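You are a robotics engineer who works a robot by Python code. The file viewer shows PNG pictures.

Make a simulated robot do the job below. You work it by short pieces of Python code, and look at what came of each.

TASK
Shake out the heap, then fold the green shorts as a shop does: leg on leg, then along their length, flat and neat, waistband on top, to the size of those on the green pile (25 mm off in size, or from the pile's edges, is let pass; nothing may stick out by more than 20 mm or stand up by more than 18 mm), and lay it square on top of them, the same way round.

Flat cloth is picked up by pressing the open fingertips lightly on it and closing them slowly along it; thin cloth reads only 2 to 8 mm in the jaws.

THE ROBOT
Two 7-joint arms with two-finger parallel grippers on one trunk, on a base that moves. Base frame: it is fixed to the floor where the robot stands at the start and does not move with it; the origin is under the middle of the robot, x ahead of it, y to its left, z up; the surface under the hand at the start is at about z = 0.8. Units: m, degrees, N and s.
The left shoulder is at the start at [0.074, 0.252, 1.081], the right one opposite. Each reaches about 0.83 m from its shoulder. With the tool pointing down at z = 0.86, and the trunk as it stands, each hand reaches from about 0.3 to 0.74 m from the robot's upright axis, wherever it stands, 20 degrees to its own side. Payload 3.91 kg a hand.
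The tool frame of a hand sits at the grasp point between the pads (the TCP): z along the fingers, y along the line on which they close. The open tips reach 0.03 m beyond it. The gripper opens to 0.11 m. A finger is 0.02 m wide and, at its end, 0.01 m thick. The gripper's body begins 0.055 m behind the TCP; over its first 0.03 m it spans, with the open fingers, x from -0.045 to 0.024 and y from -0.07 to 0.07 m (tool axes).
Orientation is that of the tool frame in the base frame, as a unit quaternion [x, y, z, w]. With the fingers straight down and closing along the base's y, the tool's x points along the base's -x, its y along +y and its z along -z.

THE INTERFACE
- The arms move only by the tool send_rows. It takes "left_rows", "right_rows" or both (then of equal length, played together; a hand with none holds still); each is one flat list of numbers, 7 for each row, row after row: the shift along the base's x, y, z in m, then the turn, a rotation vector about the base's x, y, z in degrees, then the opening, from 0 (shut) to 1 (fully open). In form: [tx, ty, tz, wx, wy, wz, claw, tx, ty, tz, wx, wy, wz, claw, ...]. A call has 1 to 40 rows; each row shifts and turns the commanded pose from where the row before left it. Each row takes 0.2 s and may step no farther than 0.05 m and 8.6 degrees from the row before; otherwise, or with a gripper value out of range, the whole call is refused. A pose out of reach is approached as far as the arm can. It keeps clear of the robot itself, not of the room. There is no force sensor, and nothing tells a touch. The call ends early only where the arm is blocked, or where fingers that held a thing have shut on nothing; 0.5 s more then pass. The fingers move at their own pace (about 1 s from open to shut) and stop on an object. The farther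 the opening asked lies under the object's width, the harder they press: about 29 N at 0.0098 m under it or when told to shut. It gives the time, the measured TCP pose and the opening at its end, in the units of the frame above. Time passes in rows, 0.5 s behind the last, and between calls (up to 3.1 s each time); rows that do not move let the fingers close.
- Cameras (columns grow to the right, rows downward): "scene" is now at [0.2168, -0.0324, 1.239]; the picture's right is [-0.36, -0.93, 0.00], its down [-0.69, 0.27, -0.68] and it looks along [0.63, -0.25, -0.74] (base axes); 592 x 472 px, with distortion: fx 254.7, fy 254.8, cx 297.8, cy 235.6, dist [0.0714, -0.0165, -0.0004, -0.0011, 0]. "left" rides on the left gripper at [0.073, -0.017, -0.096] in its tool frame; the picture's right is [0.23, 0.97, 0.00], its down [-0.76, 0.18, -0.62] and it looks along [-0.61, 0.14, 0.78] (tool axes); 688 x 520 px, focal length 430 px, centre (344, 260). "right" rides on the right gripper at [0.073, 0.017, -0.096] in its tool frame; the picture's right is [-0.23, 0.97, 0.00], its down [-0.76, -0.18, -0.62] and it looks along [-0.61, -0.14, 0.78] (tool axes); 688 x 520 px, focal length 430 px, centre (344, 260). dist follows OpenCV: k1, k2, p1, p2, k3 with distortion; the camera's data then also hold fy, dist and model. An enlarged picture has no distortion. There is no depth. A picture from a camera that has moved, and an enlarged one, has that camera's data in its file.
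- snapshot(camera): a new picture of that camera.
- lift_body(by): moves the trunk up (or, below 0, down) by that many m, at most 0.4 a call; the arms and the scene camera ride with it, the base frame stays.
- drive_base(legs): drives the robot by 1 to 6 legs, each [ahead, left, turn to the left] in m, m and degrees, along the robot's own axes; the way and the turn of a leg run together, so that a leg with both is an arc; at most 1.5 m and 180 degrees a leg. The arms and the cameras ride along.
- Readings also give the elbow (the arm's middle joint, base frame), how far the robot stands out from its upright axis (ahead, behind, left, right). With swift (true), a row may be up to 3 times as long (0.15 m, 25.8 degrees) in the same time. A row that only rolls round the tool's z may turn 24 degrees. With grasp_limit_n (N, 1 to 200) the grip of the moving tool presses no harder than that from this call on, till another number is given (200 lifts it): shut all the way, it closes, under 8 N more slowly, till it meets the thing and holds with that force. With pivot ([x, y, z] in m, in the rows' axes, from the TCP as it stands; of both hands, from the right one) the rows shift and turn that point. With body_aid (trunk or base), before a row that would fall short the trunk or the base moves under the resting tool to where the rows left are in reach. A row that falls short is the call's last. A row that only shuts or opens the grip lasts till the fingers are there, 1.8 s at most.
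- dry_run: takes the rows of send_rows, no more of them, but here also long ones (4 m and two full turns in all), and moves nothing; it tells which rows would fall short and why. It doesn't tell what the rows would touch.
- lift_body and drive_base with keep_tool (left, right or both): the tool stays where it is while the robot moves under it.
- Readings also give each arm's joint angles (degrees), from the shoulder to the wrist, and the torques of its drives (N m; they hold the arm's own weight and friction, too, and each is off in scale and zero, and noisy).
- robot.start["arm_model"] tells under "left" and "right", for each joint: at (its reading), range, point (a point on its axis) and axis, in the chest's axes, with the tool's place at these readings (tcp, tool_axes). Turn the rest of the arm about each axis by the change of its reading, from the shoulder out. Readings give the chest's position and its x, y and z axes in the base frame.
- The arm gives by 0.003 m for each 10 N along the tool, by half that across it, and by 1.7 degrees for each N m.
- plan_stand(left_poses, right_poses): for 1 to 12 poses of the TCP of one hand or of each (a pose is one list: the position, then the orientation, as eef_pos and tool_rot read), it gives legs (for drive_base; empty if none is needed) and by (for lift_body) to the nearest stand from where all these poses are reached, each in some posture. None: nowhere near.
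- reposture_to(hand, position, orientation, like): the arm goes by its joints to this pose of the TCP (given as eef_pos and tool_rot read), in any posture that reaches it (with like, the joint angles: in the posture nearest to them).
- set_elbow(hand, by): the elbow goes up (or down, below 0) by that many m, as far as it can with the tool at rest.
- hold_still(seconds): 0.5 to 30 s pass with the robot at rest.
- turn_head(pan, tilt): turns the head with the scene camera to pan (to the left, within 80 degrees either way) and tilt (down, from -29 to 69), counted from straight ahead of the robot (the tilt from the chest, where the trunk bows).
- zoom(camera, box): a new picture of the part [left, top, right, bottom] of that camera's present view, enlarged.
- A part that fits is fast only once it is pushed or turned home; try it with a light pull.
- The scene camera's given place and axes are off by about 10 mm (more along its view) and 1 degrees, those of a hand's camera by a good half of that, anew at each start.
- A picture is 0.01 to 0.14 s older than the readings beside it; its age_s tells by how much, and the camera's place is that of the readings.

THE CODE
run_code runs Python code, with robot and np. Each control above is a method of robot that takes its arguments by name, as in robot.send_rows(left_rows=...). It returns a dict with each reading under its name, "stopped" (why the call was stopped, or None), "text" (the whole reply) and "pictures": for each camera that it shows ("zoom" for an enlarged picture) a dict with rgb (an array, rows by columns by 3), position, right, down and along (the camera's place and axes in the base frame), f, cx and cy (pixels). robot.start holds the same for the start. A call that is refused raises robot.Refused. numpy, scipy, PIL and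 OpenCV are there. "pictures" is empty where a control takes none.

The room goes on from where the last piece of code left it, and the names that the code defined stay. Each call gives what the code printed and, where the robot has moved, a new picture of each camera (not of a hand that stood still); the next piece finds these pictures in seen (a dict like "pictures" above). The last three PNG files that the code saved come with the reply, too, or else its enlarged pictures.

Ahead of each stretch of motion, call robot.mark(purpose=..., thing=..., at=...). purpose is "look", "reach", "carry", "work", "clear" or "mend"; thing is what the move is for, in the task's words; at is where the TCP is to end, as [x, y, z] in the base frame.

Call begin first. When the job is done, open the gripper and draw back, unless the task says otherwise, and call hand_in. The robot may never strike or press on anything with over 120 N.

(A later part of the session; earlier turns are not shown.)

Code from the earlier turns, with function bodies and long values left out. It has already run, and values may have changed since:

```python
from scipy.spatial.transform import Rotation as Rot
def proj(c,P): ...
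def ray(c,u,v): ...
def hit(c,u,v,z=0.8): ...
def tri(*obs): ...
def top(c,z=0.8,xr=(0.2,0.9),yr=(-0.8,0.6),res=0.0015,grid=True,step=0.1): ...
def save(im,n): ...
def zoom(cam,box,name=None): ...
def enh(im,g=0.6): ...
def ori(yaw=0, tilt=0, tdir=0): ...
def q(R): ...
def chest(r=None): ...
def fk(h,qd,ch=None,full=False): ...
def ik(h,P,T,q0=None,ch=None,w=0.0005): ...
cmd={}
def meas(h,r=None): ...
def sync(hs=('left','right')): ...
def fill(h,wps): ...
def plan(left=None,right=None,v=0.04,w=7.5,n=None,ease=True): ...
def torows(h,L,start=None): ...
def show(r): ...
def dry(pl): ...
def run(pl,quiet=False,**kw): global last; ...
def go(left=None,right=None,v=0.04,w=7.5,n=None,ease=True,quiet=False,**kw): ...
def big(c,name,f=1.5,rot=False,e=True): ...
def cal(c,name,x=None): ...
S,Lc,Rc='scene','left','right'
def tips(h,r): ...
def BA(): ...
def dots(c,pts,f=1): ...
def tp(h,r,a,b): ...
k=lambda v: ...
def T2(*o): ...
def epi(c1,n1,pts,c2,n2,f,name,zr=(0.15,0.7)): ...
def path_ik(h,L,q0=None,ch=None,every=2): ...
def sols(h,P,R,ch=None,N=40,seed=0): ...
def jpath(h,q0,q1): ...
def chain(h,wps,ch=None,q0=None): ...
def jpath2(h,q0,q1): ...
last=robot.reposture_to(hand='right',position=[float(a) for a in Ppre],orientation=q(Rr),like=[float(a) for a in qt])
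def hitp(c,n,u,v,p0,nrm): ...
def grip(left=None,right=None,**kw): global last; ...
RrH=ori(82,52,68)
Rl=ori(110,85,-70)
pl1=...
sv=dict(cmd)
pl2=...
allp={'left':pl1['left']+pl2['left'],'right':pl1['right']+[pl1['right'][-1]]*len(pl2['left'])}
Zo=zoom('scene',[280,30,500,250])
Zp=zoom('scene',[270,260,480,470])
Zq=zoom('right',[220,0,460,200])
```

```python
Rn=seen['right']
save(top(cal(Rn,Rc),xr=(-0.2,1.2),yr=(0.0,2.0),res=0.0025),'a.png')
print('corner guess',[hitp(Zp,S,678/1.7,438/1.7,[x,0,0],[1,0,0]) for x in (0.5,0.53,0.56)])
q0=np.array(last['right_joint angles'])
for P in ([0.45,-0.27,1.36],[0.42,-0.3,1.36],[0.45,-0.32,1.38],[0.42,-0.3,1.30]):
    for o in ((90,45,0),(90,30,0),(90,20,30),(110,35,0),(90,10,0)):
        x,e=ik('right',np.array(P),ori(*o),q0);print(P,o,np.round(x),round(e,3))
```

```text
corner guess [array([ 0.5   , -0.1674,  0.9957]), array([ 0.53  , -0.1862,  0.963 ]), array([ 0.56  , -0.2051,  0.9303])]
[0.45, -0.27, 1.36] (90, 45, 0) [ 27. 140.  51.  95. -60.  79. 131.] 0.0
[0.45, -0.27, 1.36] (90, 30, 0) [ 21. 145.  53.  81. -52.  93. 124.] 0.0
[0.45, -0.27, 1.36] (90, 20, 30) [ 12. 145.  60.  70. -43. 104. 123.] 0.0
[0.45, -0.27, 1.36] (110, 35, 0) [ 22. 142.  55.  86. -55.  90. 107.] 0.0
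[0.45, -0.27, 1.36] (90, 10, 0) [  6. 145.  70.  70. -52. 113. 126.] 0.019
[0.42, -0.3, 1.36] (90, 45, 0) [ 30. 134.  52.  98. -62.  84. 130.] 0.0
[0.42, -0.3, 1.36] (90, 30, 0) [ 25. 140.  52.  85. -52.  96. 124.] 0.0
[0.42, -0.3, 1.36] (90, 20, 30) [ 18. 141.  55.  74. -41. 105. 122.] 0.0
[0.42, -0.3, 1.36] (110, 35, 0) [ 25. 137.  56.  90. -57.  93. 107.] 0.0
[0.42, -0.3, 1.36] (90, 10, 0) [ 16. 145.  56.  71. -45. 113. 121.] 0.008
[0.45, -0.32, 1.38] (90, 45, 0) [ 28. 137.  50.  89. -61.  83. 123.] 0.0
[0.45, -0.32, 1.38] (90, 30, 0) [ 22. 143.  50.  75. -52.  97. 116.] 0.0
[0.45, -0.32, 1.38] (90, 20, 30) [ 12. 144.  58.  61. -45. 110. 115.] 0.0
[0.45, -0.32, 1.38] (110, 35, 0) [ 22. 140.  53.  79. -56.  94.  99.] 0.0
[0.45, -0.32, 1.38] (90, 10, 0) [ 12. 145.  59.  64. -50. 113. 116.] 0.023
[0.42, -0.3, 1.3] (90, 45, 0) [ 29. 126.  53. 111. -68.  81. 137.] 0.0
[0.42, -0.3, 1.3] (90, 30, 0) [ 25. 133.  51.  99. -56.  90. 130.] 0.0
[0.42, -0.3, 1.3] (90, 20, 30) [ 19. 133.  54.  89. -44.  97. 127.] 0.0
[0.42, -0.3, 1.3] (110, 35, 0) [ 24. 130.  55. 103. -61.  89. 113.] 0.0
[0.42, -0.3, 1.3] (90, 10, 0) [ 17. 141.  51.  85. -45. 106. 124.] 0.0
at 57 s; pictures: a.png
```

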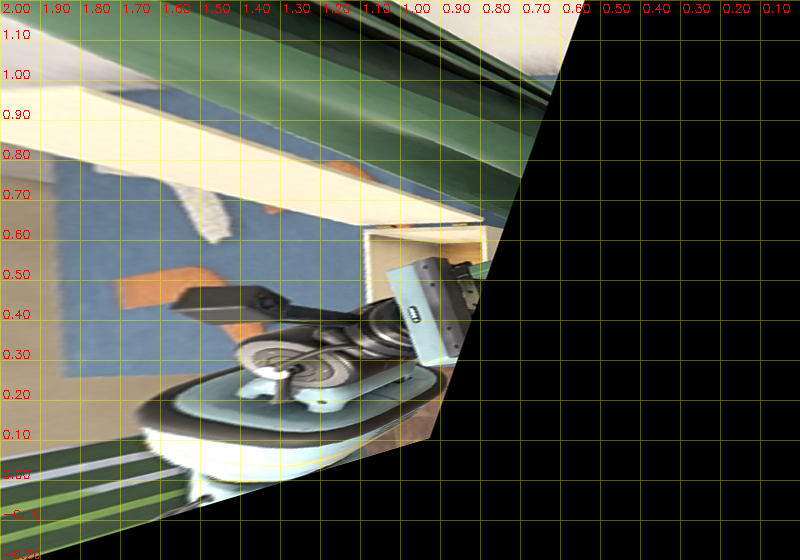

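```python
robot.mark(purpose='work',thing='green shorts (hang them free, waistband to the left)',at=[0.47,-0.12,1.50])
last=robot.drive_base(legs=[[0,0.16,0]],keep_tool='right');sync();show(last)
pl=plan(right=[([0.455,-0.125,1.345],ori(100,28,5),0)],w=7)
if dry(pl) and not last['stopped']:
    run(pl)
    last=robot.lift_body(by=0.165);sync();show(last);print(last['chest axes'],last['trunk travel left (down, up)'],last['stands out'])
```

```text
t 61.0 stopped None
left [0.4601 0.3513 1.0991] err [0. 0. 0.] 0.0 gap 0.055 q [109.9, 78.7, -71.1, 126.3, -25.9, 25.6, -60.5] tq [11.62, 3.09, 8.05, -0.68, 0.32, -0.39, 0.08]
right [ 0.4907 -0.1151  1.3739] err [0. 0. 0.] 0.0 gap 0.0031 q [4.2, 134.2, 62.7, 66.2, -22.6, 86.0, 128.7] tq [18.8, 9.95, 5.68, -4.16, 0.37, -1.29, 0.12]
base [0.0015, 0.1569, 0.3] chest [0.0571, 0.1601, 1.0918]
dry 9 every row is in reach
t 63.4 stopped None
left [0.4601 0.351  1.099 ] err [ 0.     -0.0003 -0.0001] 0.2 gap 0.055 q [109.8, 78.7, -71.1, 126.3, -25.8, 25.6, -60.6] tq [11.65, 3.04, 8.29, -0.56, 0.18, -0.38, 0.1]
right [ 0.4548 -0.1254  1.3453] err [-0.0002 -0.0004  0.0003] 0.2 gap 0.0031 q [17.8, 141.3, 55.7, 81.9, -52.4, 94.7, 114.3] tq [15.68, 7.85, 4.64, -6.01, -0.54, -0.73, 0.09]
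base [0.0015, 0.1568, 0.3] chest [0.057, 0.1599, 1.092]
t 66.0 stopped None
left [0.4619 0.3508 1.262 ] err [0. 0. 0.] 0.0 gap 0.055 q [65.3, 63.7, -45.3, 112.1, -45.2, 36.7, -49.1] tq [14.84, 5.89, 8.38, 0.33, 0.23, -0.54, 0.08]
right [ 0.4575 -0.1244  1.5082] err [0. 0. 0.] 0.0 gap 0.0031 q [-13.5, 146.7, 54.3, 71.6, -53.8, 90.5, 108.8] tq [19.51, 6.3, 4.92, -6.32, -0.37, -0.76, 0.09]
base [0.0016, 0.1568, 0.3] chest [-0.0123, 0.1599, 1.2596]
[[0.9902, 0.0, -0.1393], [0.0, 1.0, 0.0], [0.1393, 0.0, 0.9902]] [-0.51, 0.004] [0.51, 0.28, 0.62, 0.5]
at 66 s; pictures: scene, right, left
```

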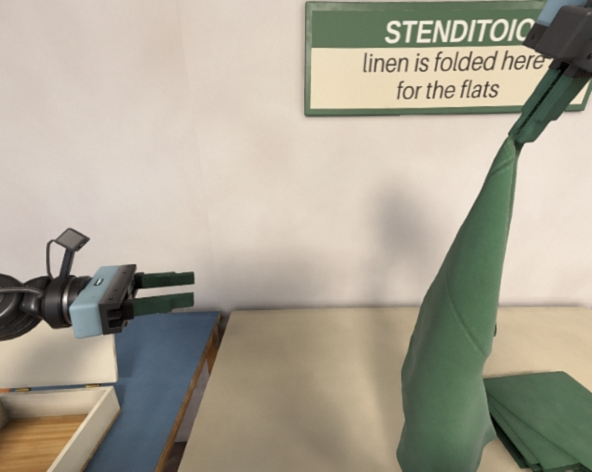

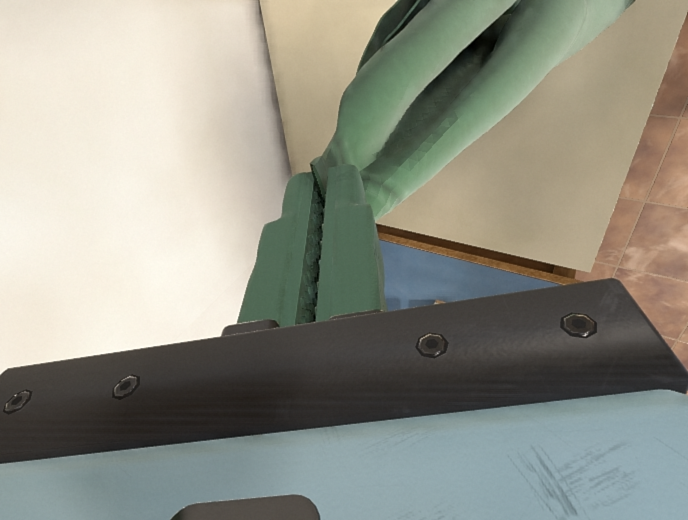

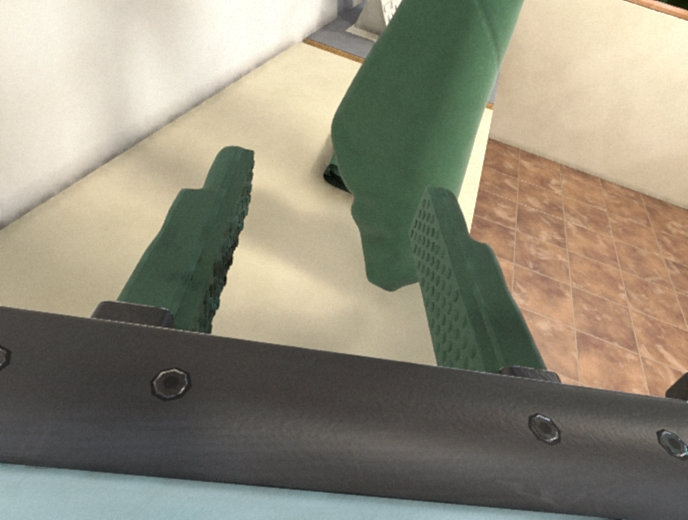

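```python
Zo=zoom('scene',[455,90,575,210]);big(Zo,'a.png',1.6)
Zp=zoom('scene',[340,200,592,472]);big(Zp,'b.png',1.6)
Zq=zoom('right',[260,0,600,260]);big(Zq,'c.png',1.5)
```

```text
at 70 s; pictures: a.png, b.png, c.png
```

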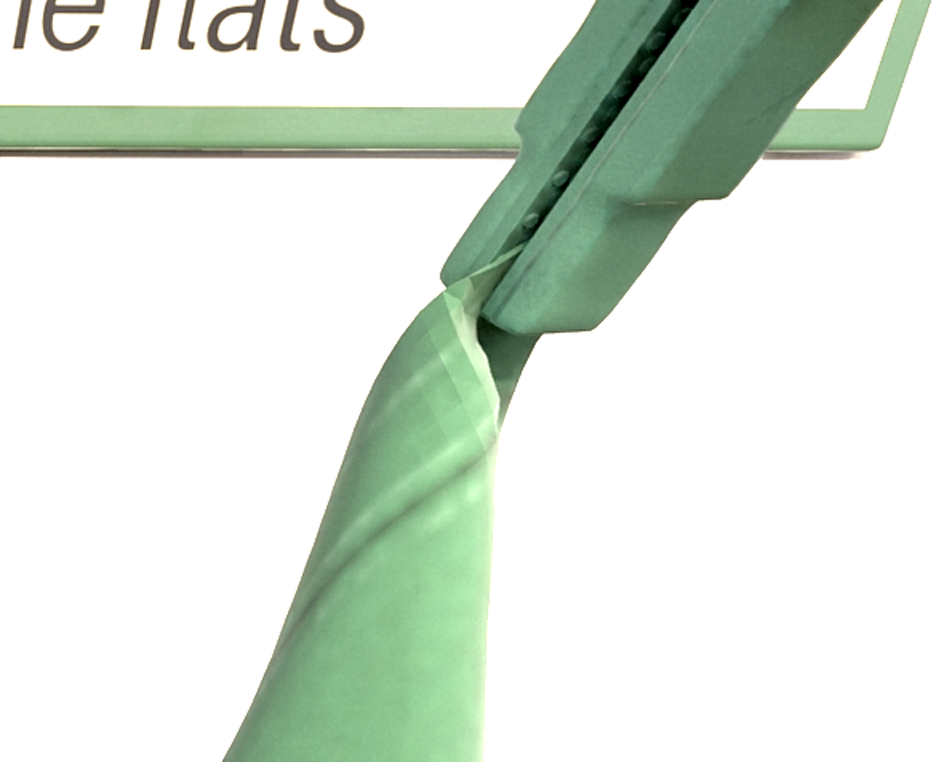

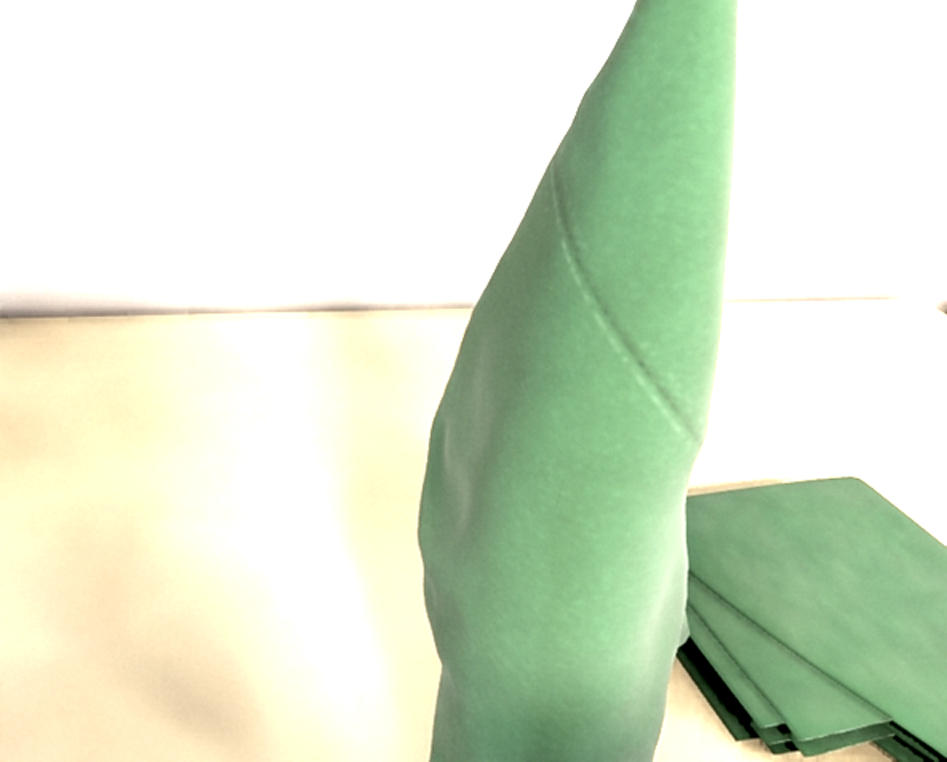

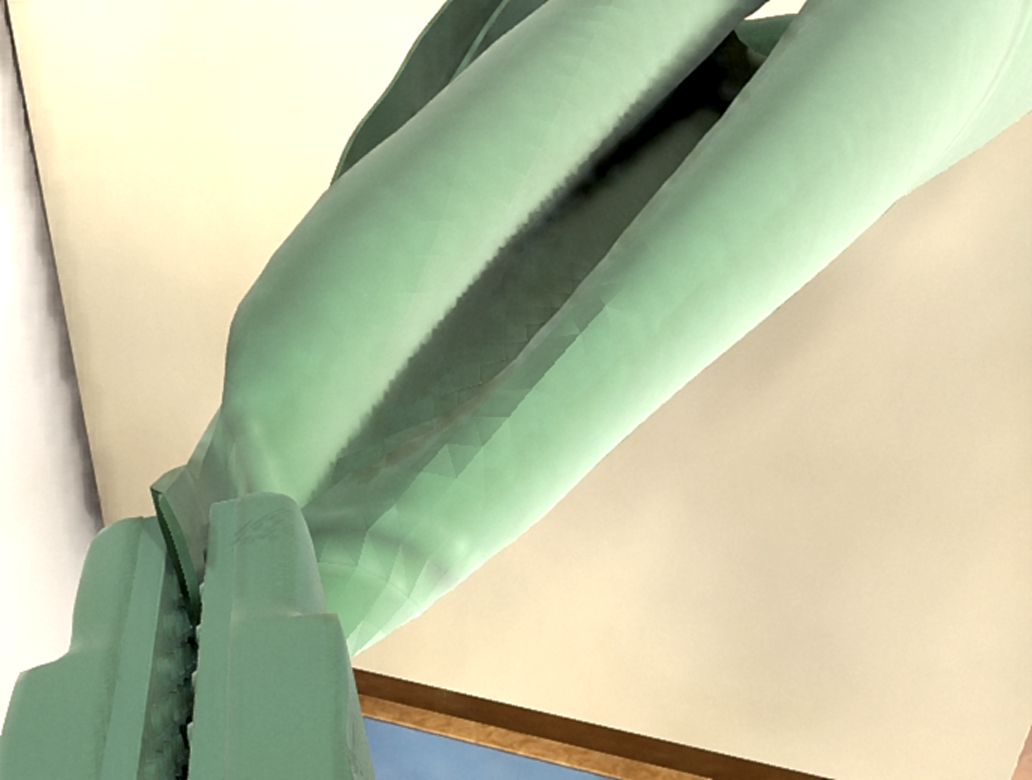

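```python
P,R,c=cmd['right']
def rollplan(h,ang,N):
    P,R,c=cmd[h];u=np.arange(1,N+1)/N;u=0.5*(u+(u-np.sin(2*np.pi*u)/(2*np.pi)))
    return [(P,R@Rot.from_euler('z',ang*a,degrees=True).as_matrix(),c) for a in u]
RrN=R.copy()
pl={'right':rollplan('right',-185,16)}
print(np.round(pl['right'][7][1][:,0],2),np.round(pl['right'][-1][1][:,0],2),path_ik('right',pl['right']))
if dry(pl):
    robot.mark(purpose='work',thing='green shorts (turn the free waistband corner to the left hand)',at=[float(a) for a in P])
    run(pl)
    last=robot.turn_head(pan=-28,tilt=25)
```

```text
[0.86 0.21 0.46] [-0.24  0.97 -0.08] (array([-27., 142.,  81.,  71., -70., 102., -70.]), np.float64(0.0))
dry 16 every row is in reach
t 77.0 stopped None
left [0.4604 0.3505 1.2639] err [-0.0015 -0.0003  0.0019] 0.5 gap 0.055 q [65.6, 64.0, -45.7, 112.5, -45.7, 36.1, -48.2] tq [15.35, 5.95, 8.33, 0.23, 0.23, -0.54, -0.01]
right [ 0.4556 -0.125   1.5098] err [-0.0019 -0.0006  0.0016] 0.2 gap 0.0031 q [-25.2, 142.6, 76.5, 71.2, -68.1, 100.7, -71.0] tq [21.55, 6.45, 5.24, -3.87, -0.54, -0.85, 0.15]
base [0.0015, 0.1568, 0.3] chest [-0.0134, 0.1598, 1.2598]
at 78 s; pictures: scene, right
```

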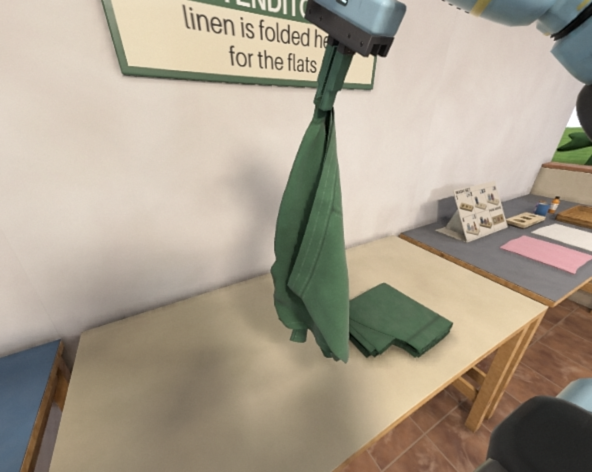

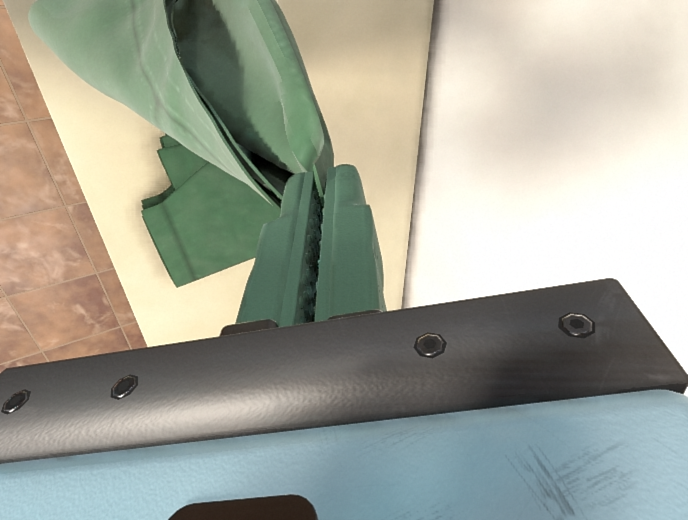

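```python
S3=seen['scene'];R3=seen['right']
Zo=zoom('scene',[240,210,390,370]);big(Zo,'a.png',1.6)
ZP1=zoom('scene',[345,270,465,370]);big(ZP1,'b.png',1.6,e=False)
Lq=robot.snapshot(camera='left')['pictures']['left']
Zq=zoom('left',[280,0,620,260]);big(Zq,'c.png',1.5)
```

```text
at 83 s; pictures: a.png, b.png, c.png
```

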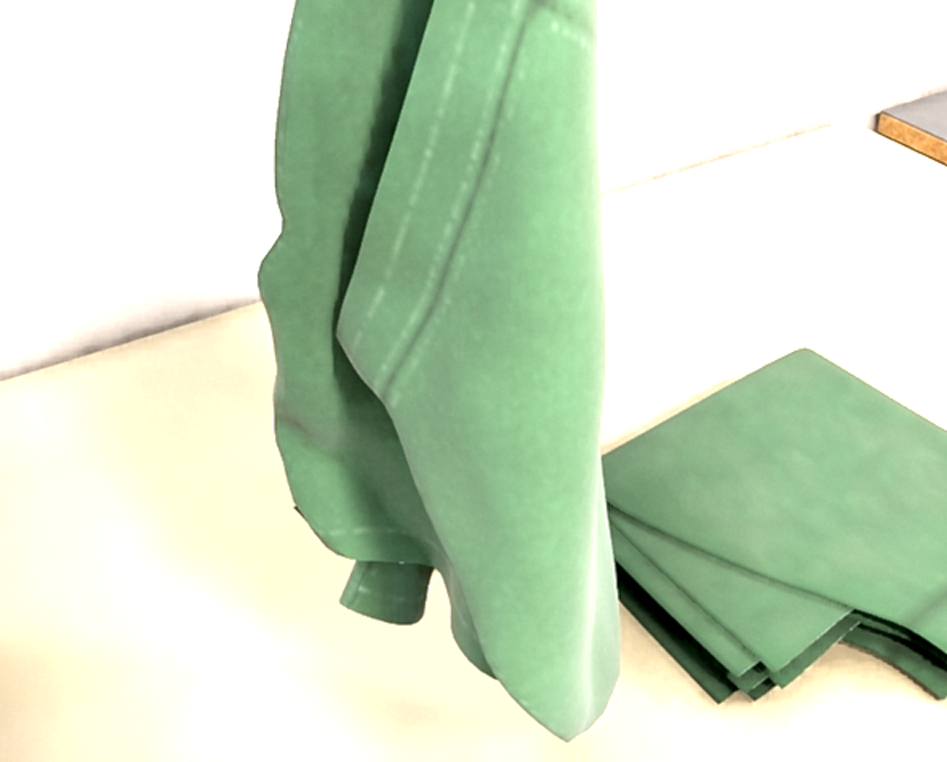

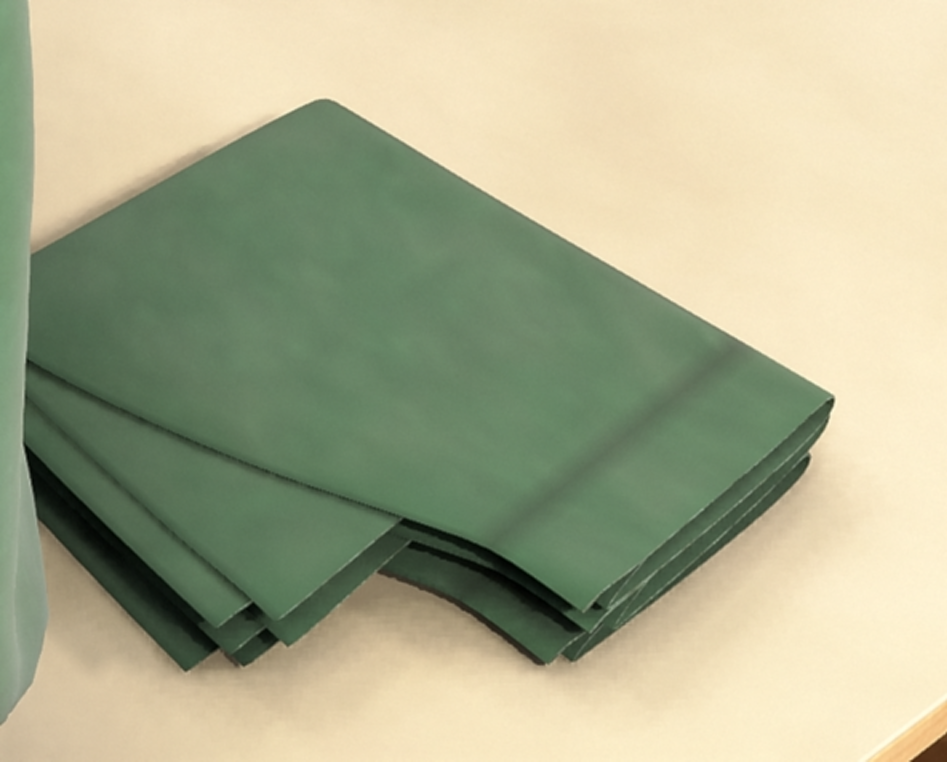

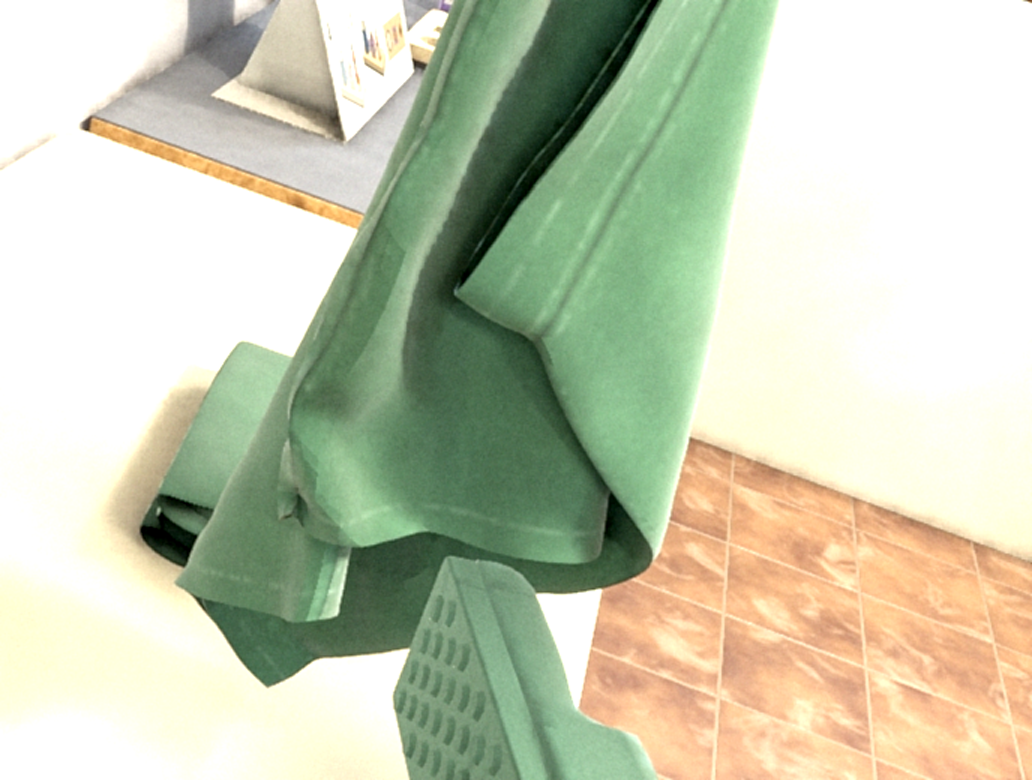

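```python
print('corner',T2((S,Zo,338/1.6,335/1.6),(Lc,Zq,457/1.5,291/1.5)))
print('band line end',T2((S,Zo,384/1.6,402/1.6),(Lc,Zq,541/1.5,338/1.5)))
Zo2=zoom('scene',[240,210,390,370]);Zq2=zoom('left',[280,0,620,260])
big(Zo2,'a.png',1.6);big(Zq2,'b.png',1.5)
Zr=zoom('right',[20,0,340,240]);big(Zr,'c.png',1.4)
```

```text
corner (array([ 0.4913, -0.0729,  1.1619]), array([0.0048, 0.0048]))
band line end (array([ 0.4536, -0.0749,  1.1543]), array([0.0029, 0.0029]))
at 87 s; pictures: a.png, b.png, c.png
```

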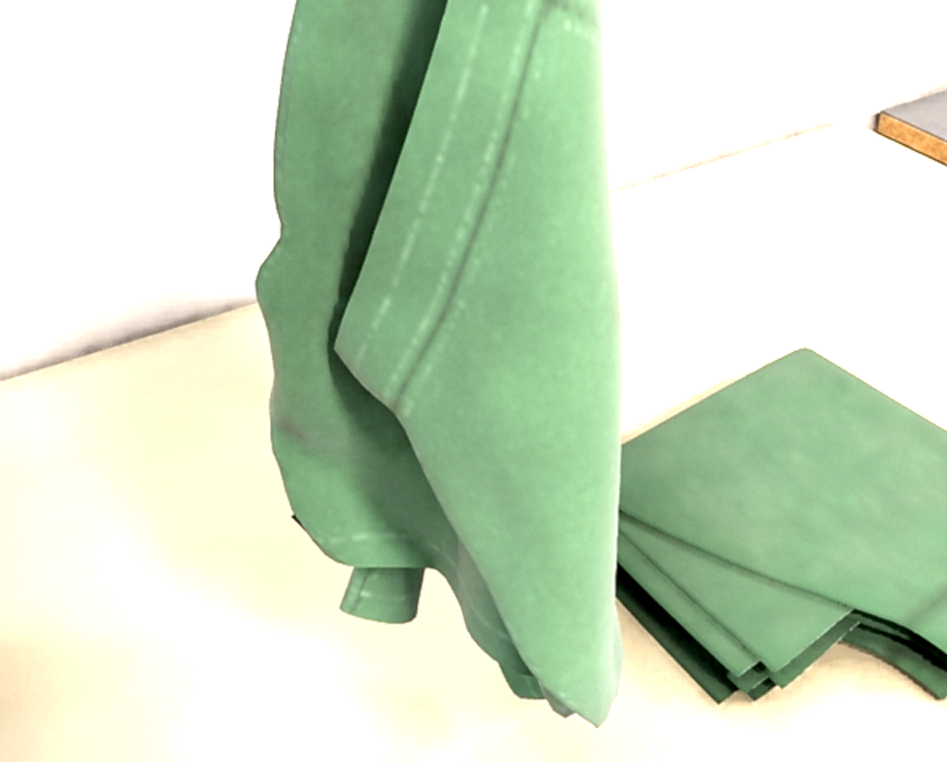

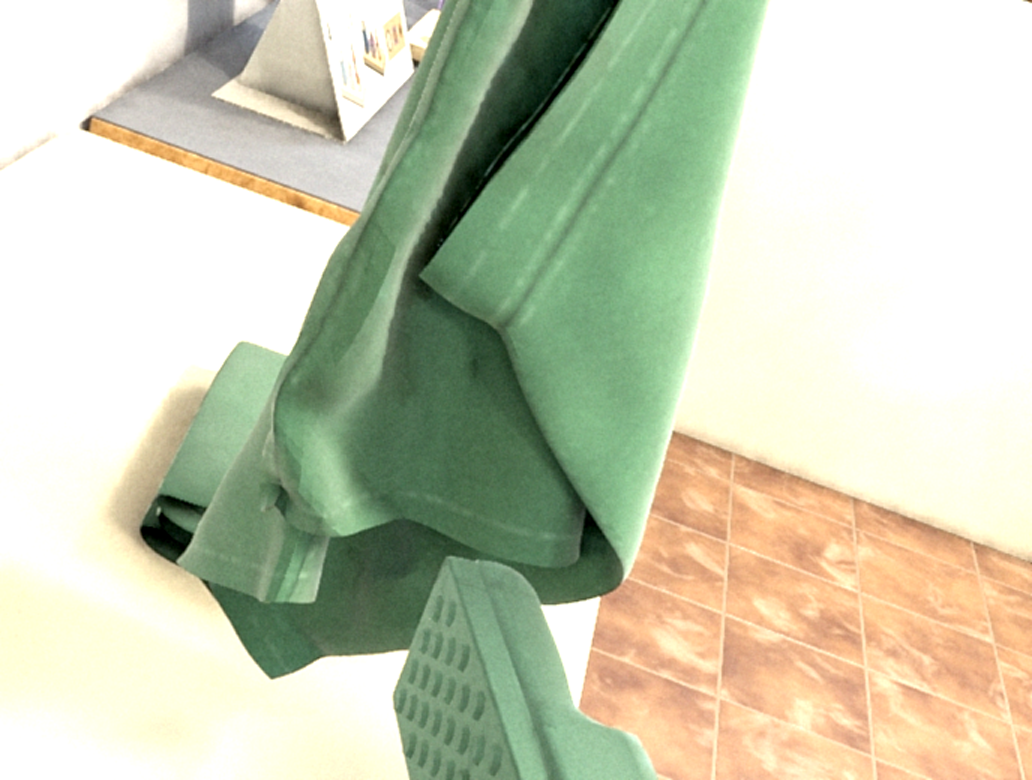

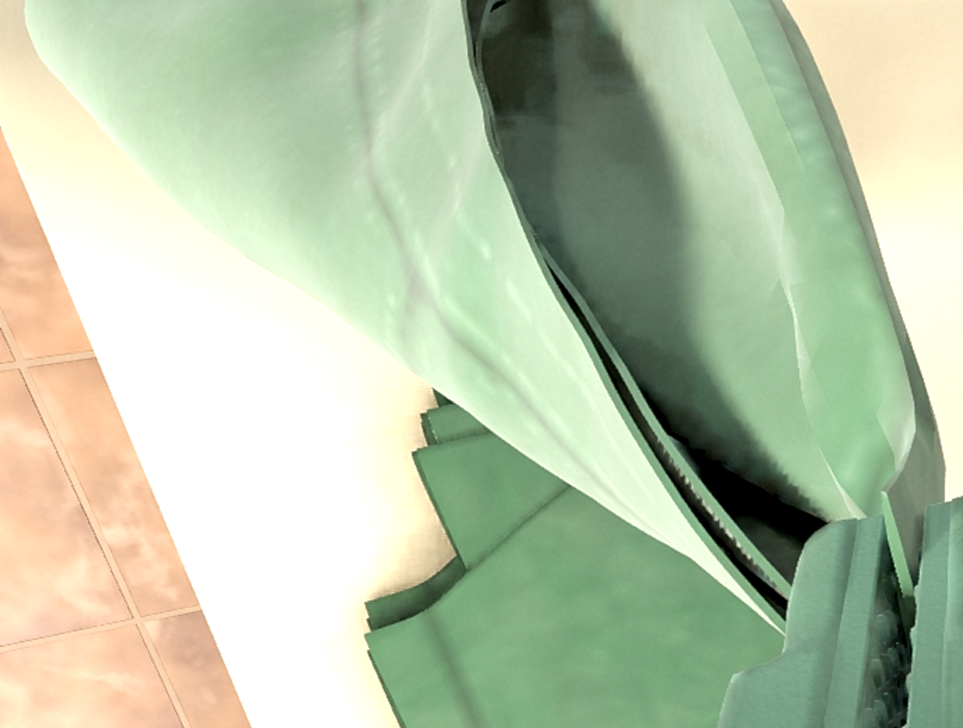

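```python
rp=rollplan('right',-88,12)
P,R,c=rp[-1]
rp+= [(P+np.array([0,0,-d]),R,c) for d in (0.008,0.025,0.045,0.06)]
Rl=ori(95,85,-85)
lp=plan(left=[([0.42,0.10,1.13],Rl,0.45)],n=15)['left']
print(len(lp),len(rp))
pl={'left':lp,'right':rp}
print(path_ik('right',rp),path_ik('left',lp))
if dry(pl):
    robot.mark(purpose='reach',thing='other waistband corner of the green shorts',at=[0.42,-0.10,1.12])
    run(pl)
```

```text
16 16
(array([ -33.,  135.,   83.,   85.,  -74.,   98., -152.]), np.float64(0.0)) (array([ 65.,  31., -69., 107., -67.,  23., -48.]), np.float64(0.0))
dry 16 every row is in reach
t 93.8 stopped None
left [0.4178 0.1    1.1323] err [-0.0022  0.      0.0023] 0.6 gap 0.049 q [65.5, 31.6, -69.2, 107.6, -68.2, 21.8, -46.1] tq [18.11, 1.36, 7.85, 1.81, 0.1, -0.8, 0.09]
right [ 0.4542 -0.1247  1.4497] err [-0.0033 -0.0003  0.0015] 0.4 gap 0.0031 q [-32.5, 134.6, 83.0, 85.9, -73.7, 97.8, -151.1] tq [21.18, 6.11, 5.98, -3.94, -0.51, -0.94, 0.09]
base [0.0015, 0.1568, 0.3] chest [-0.0139, 0.1598, 1.2601]
at 94 s; pictures: scene, right, left
```

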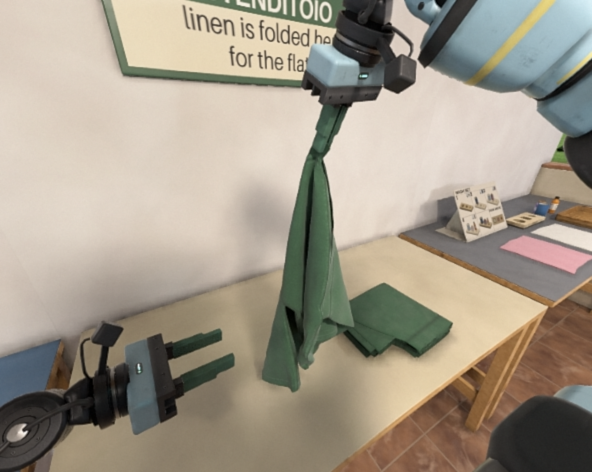

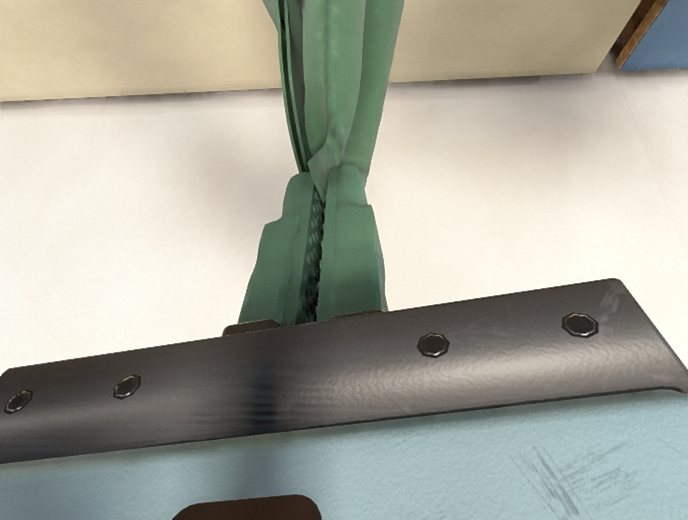

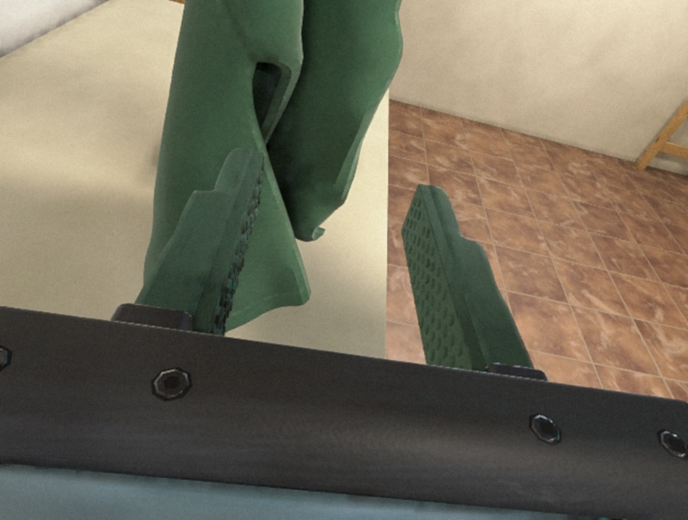

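```python
Zo=zoom('scene',[230,230,400,400]);big(Zo,'a.png',1.7)
Zo3=zoom('scene',[250,110,390,270]);big(Zo3,'b.png',1.6)
Zq=zoom('left',[130,0,470,330]);big(Zq,'c.png',1.5)
```

```text
at 98 s; pictures: a.png, b.png, c.png
```

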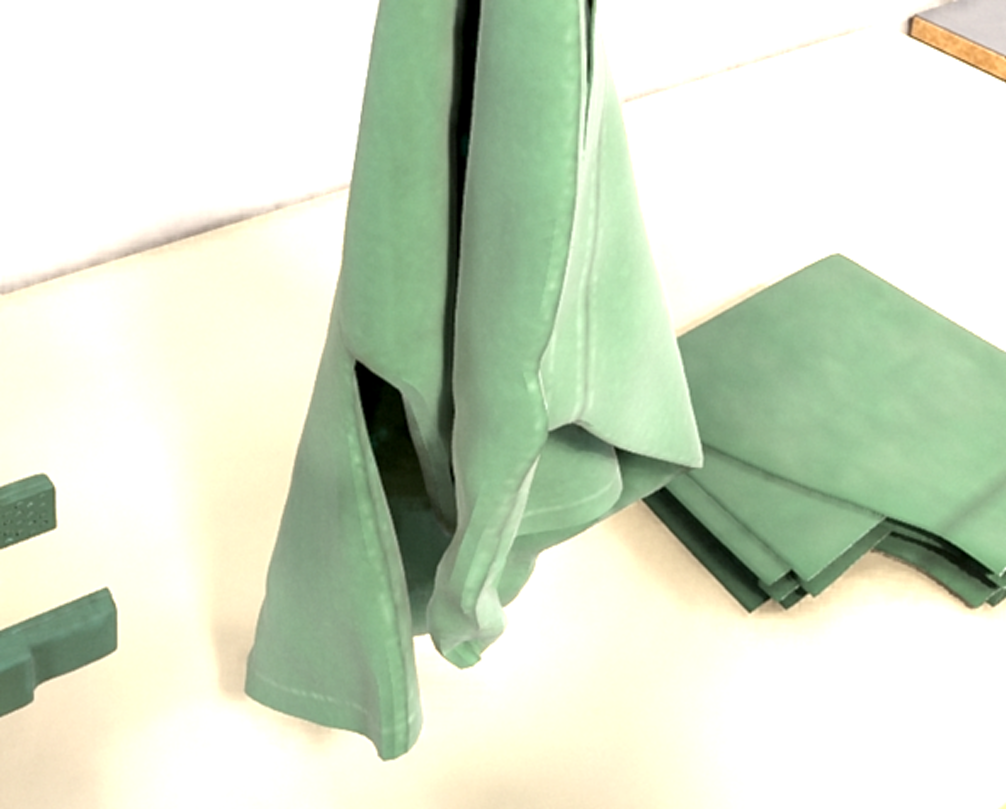

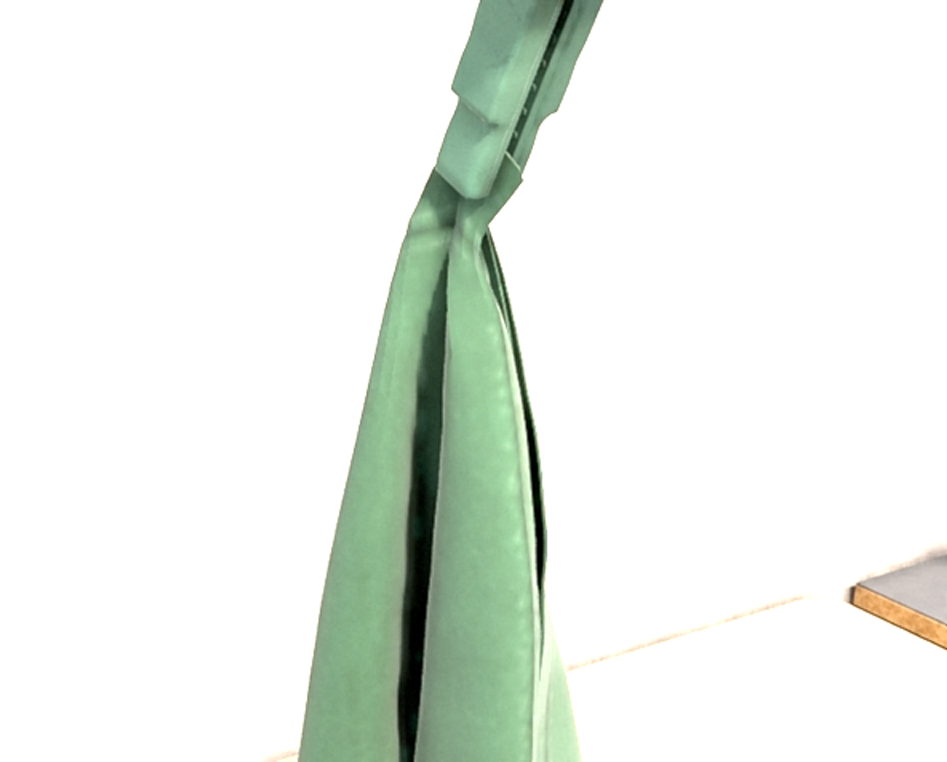

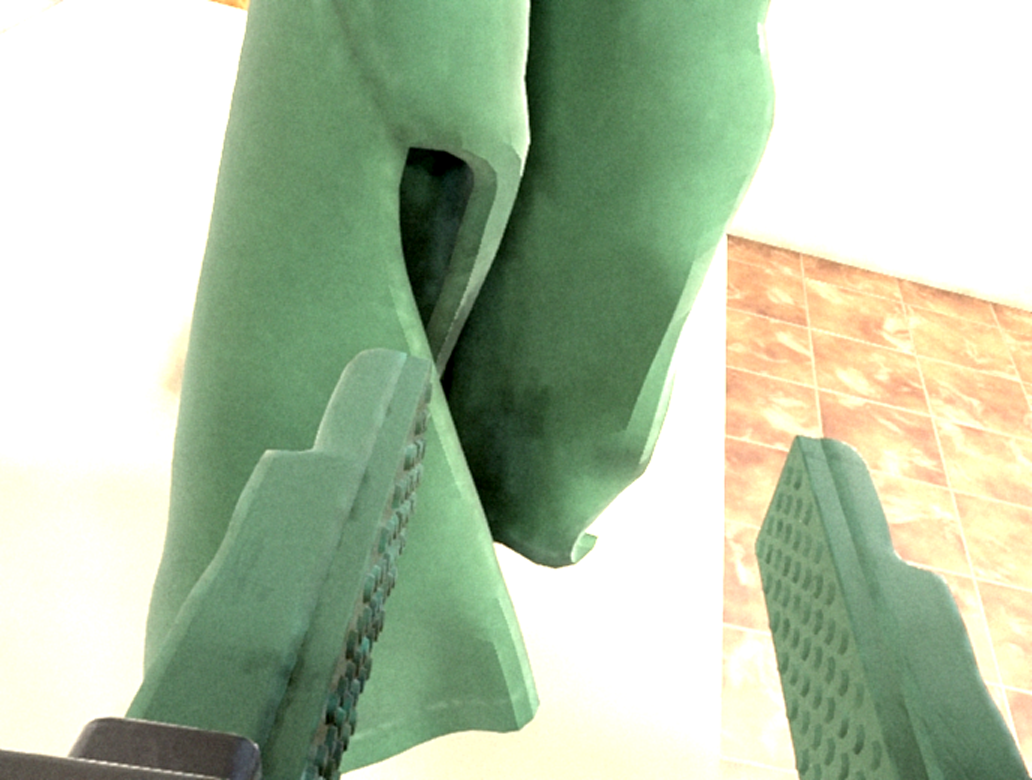

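```python
print('band end',[hitp(Zo,S,582/1.7,422/1.7,[0,0,z_],[0,0,1]) for z_ in (1.09,1.10)])
print('crotch',T2((S,Zo,356/1.7,360/1.7),(Lc,Zq,408/1.5,148/1.5)))
print('hem inner',T2((S,Zo,388/1.7,758/1.7),(Lc,Zq,525/1.5,728/1.5)))
rp=rollplan('right',50,9)
robot.mark(purpose='work',thing='green shorts (turn the free waistband corner to the left hand)',at=[float(a) for a in rp[-1][0]])
run({'right':rp})
```

```text
band end [array([ 0.4276, -0.1443,  1.09  ]), array([ 0.4189, -0.1375,  1.1   ])]
crotch (array([ 0.4845, -0.0645,  1.1107]), array([0.0017, 0.0017]))
hem inner (array([ 0.4224, -0.0454,  0.9355]), array([0.0053, 0.0053]))
t 100.1 stopped None
left [0.4179 0.1002 1.1324] err [-0.0021  0.0002  0.0024] 0.6 gap 0.049 q [65.8, 31.7, -69.2, 107.7, -68.3, 21.7, -45.8] tq [17.78, 1.49, 8.27, 2.26, 0.18, -0.66, 0.07]
right [ 0.4552 -0.1251  1.4502] err [-0.0023 -0.0007  0.002 ] 0.1 gap 0.0031 q [-30.0, 135.2, 79.2, 85.3, -71.9, 96.4, -102.0] tq [21.58, 7.49, 5.95, -4.44, -0.57, -0.86, 0.19]
base [0.0015, 0.1568, 0.3] chest [-0.0134, 0.1598, 1.2597]
at 100 s; pictures: scene, right
```

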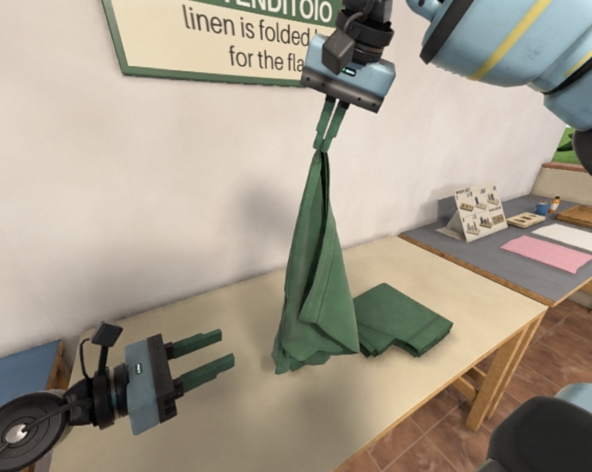

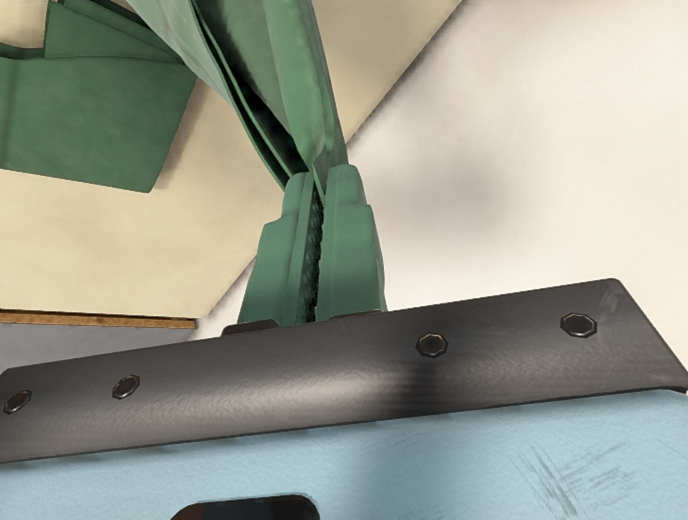

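```python
Zo=zoom('scene',[260,260,380,380]);big(Zo,'a.png',1.7)
Zq=zoom('left',[170,0,470,230]);big(Zq,'b.png',1.5)
save(robot.snapshot(camera='left')['pictures']['left']['rgb'],'c.png')
```

```text
at 101 s; pictures: a.png, b.png, c.png
```

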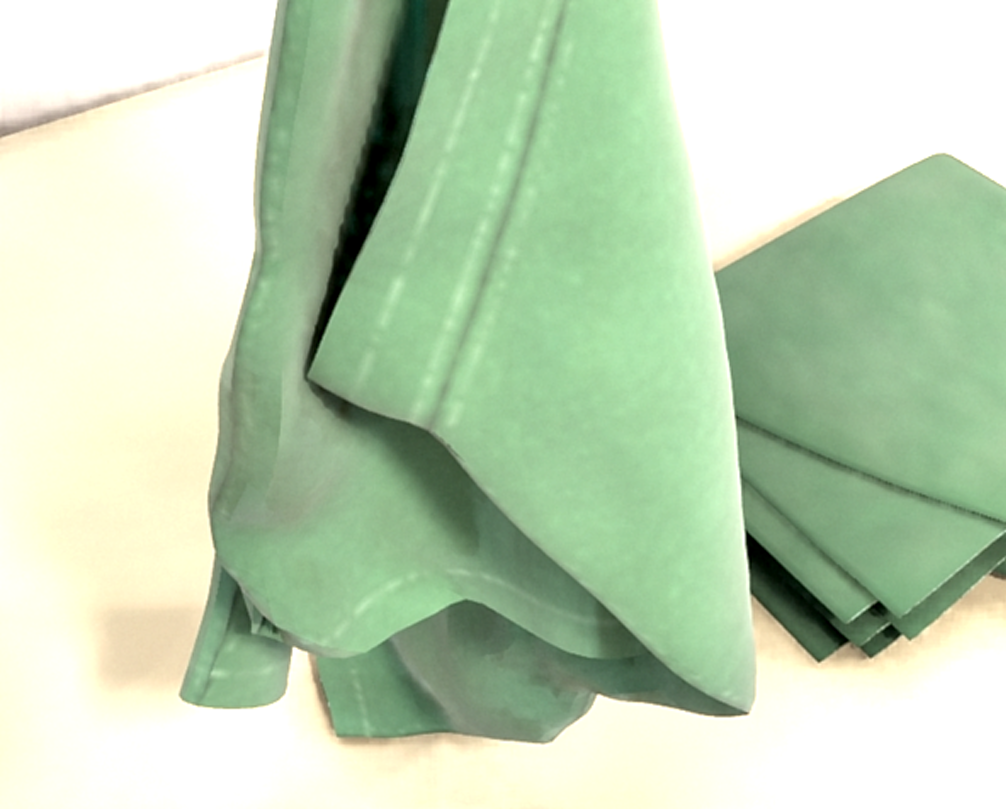

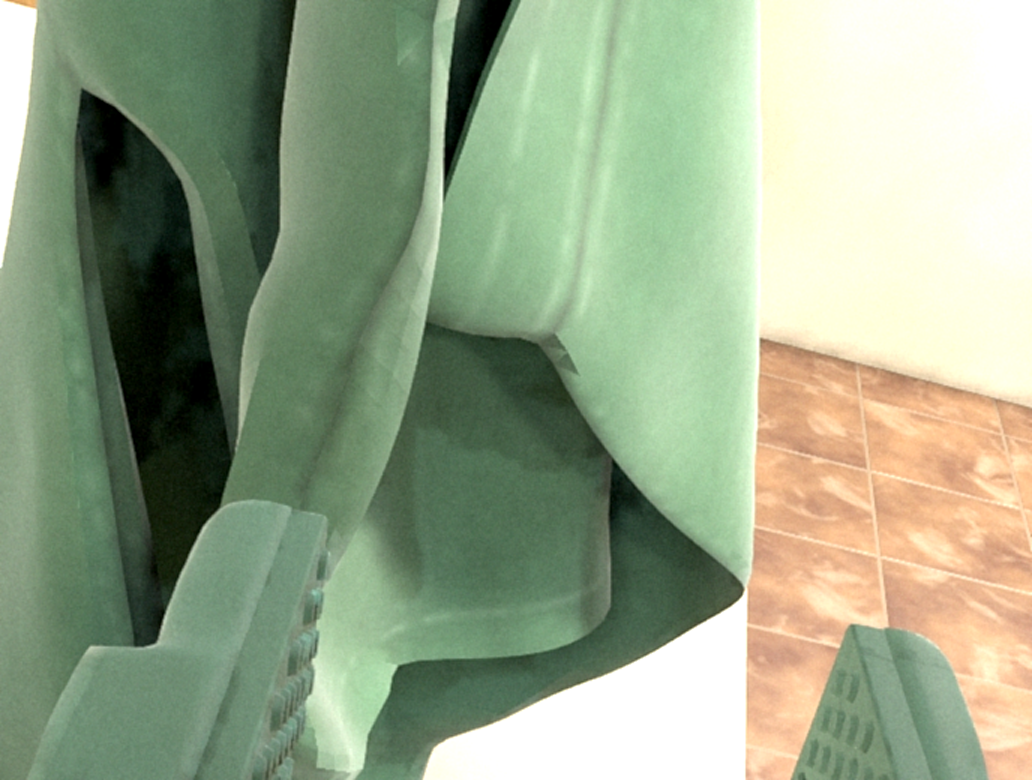

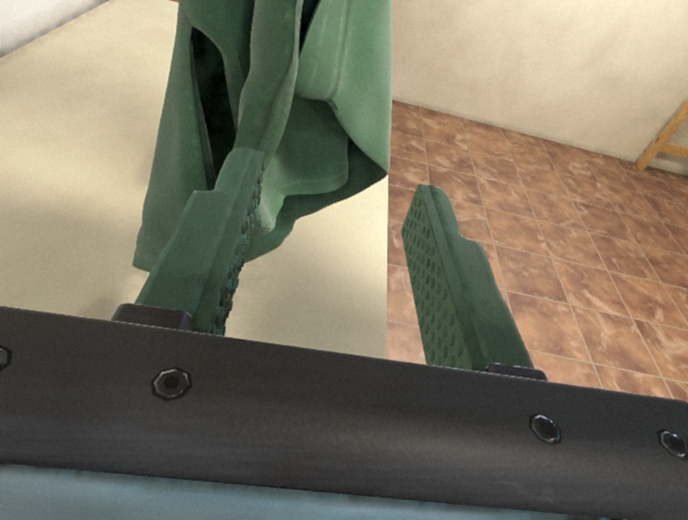

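```python
print('band end',T2((S,Zo,432/1.7,428/1.7),(Lc,Zq,548/1.5,336/1.5)))
print('corner',T2((S,Zo,308/1.7,376/1.7),(Lc,Zq,412/1.5,315/1.5)))
print('hip tip',T2((S,Zo,750/1.7,712/1.7),(Lc,Zq,745/1.5,590/1.5)))
Zo2=zoom('scene',[260,260,380,380]);Zq2=zoom('left',[170,0,470,230])
epi(Zo2,S,[(308/1.7,376/1.7),(258/1.7,250/1.7),(225/1.7,380/1.7),(212/1.7,500/1.7),(400/1.7,160/1.7)],Zq2,Lc,1.5,'b.png',zr=(0.4,0.7))
big(Zo2,'a.png',1.7)
print(cal(Zo2,S)['position'])
```

```text
band end (array([ 0.4387, -0.0981,  1.0864]), array([0.0004, 0.0004]))
corner (array([ 0.4628, -0.0691,  1.0972]), array([0.0021, 0.0021]))
hip tip (array([ 0.3719, -0.1756,  0.9956]), array([0.0014, 0.0014]))
[0.10018728 0.11643901 1.46943703]
at 101 s; pictures: b.png, a.png
```

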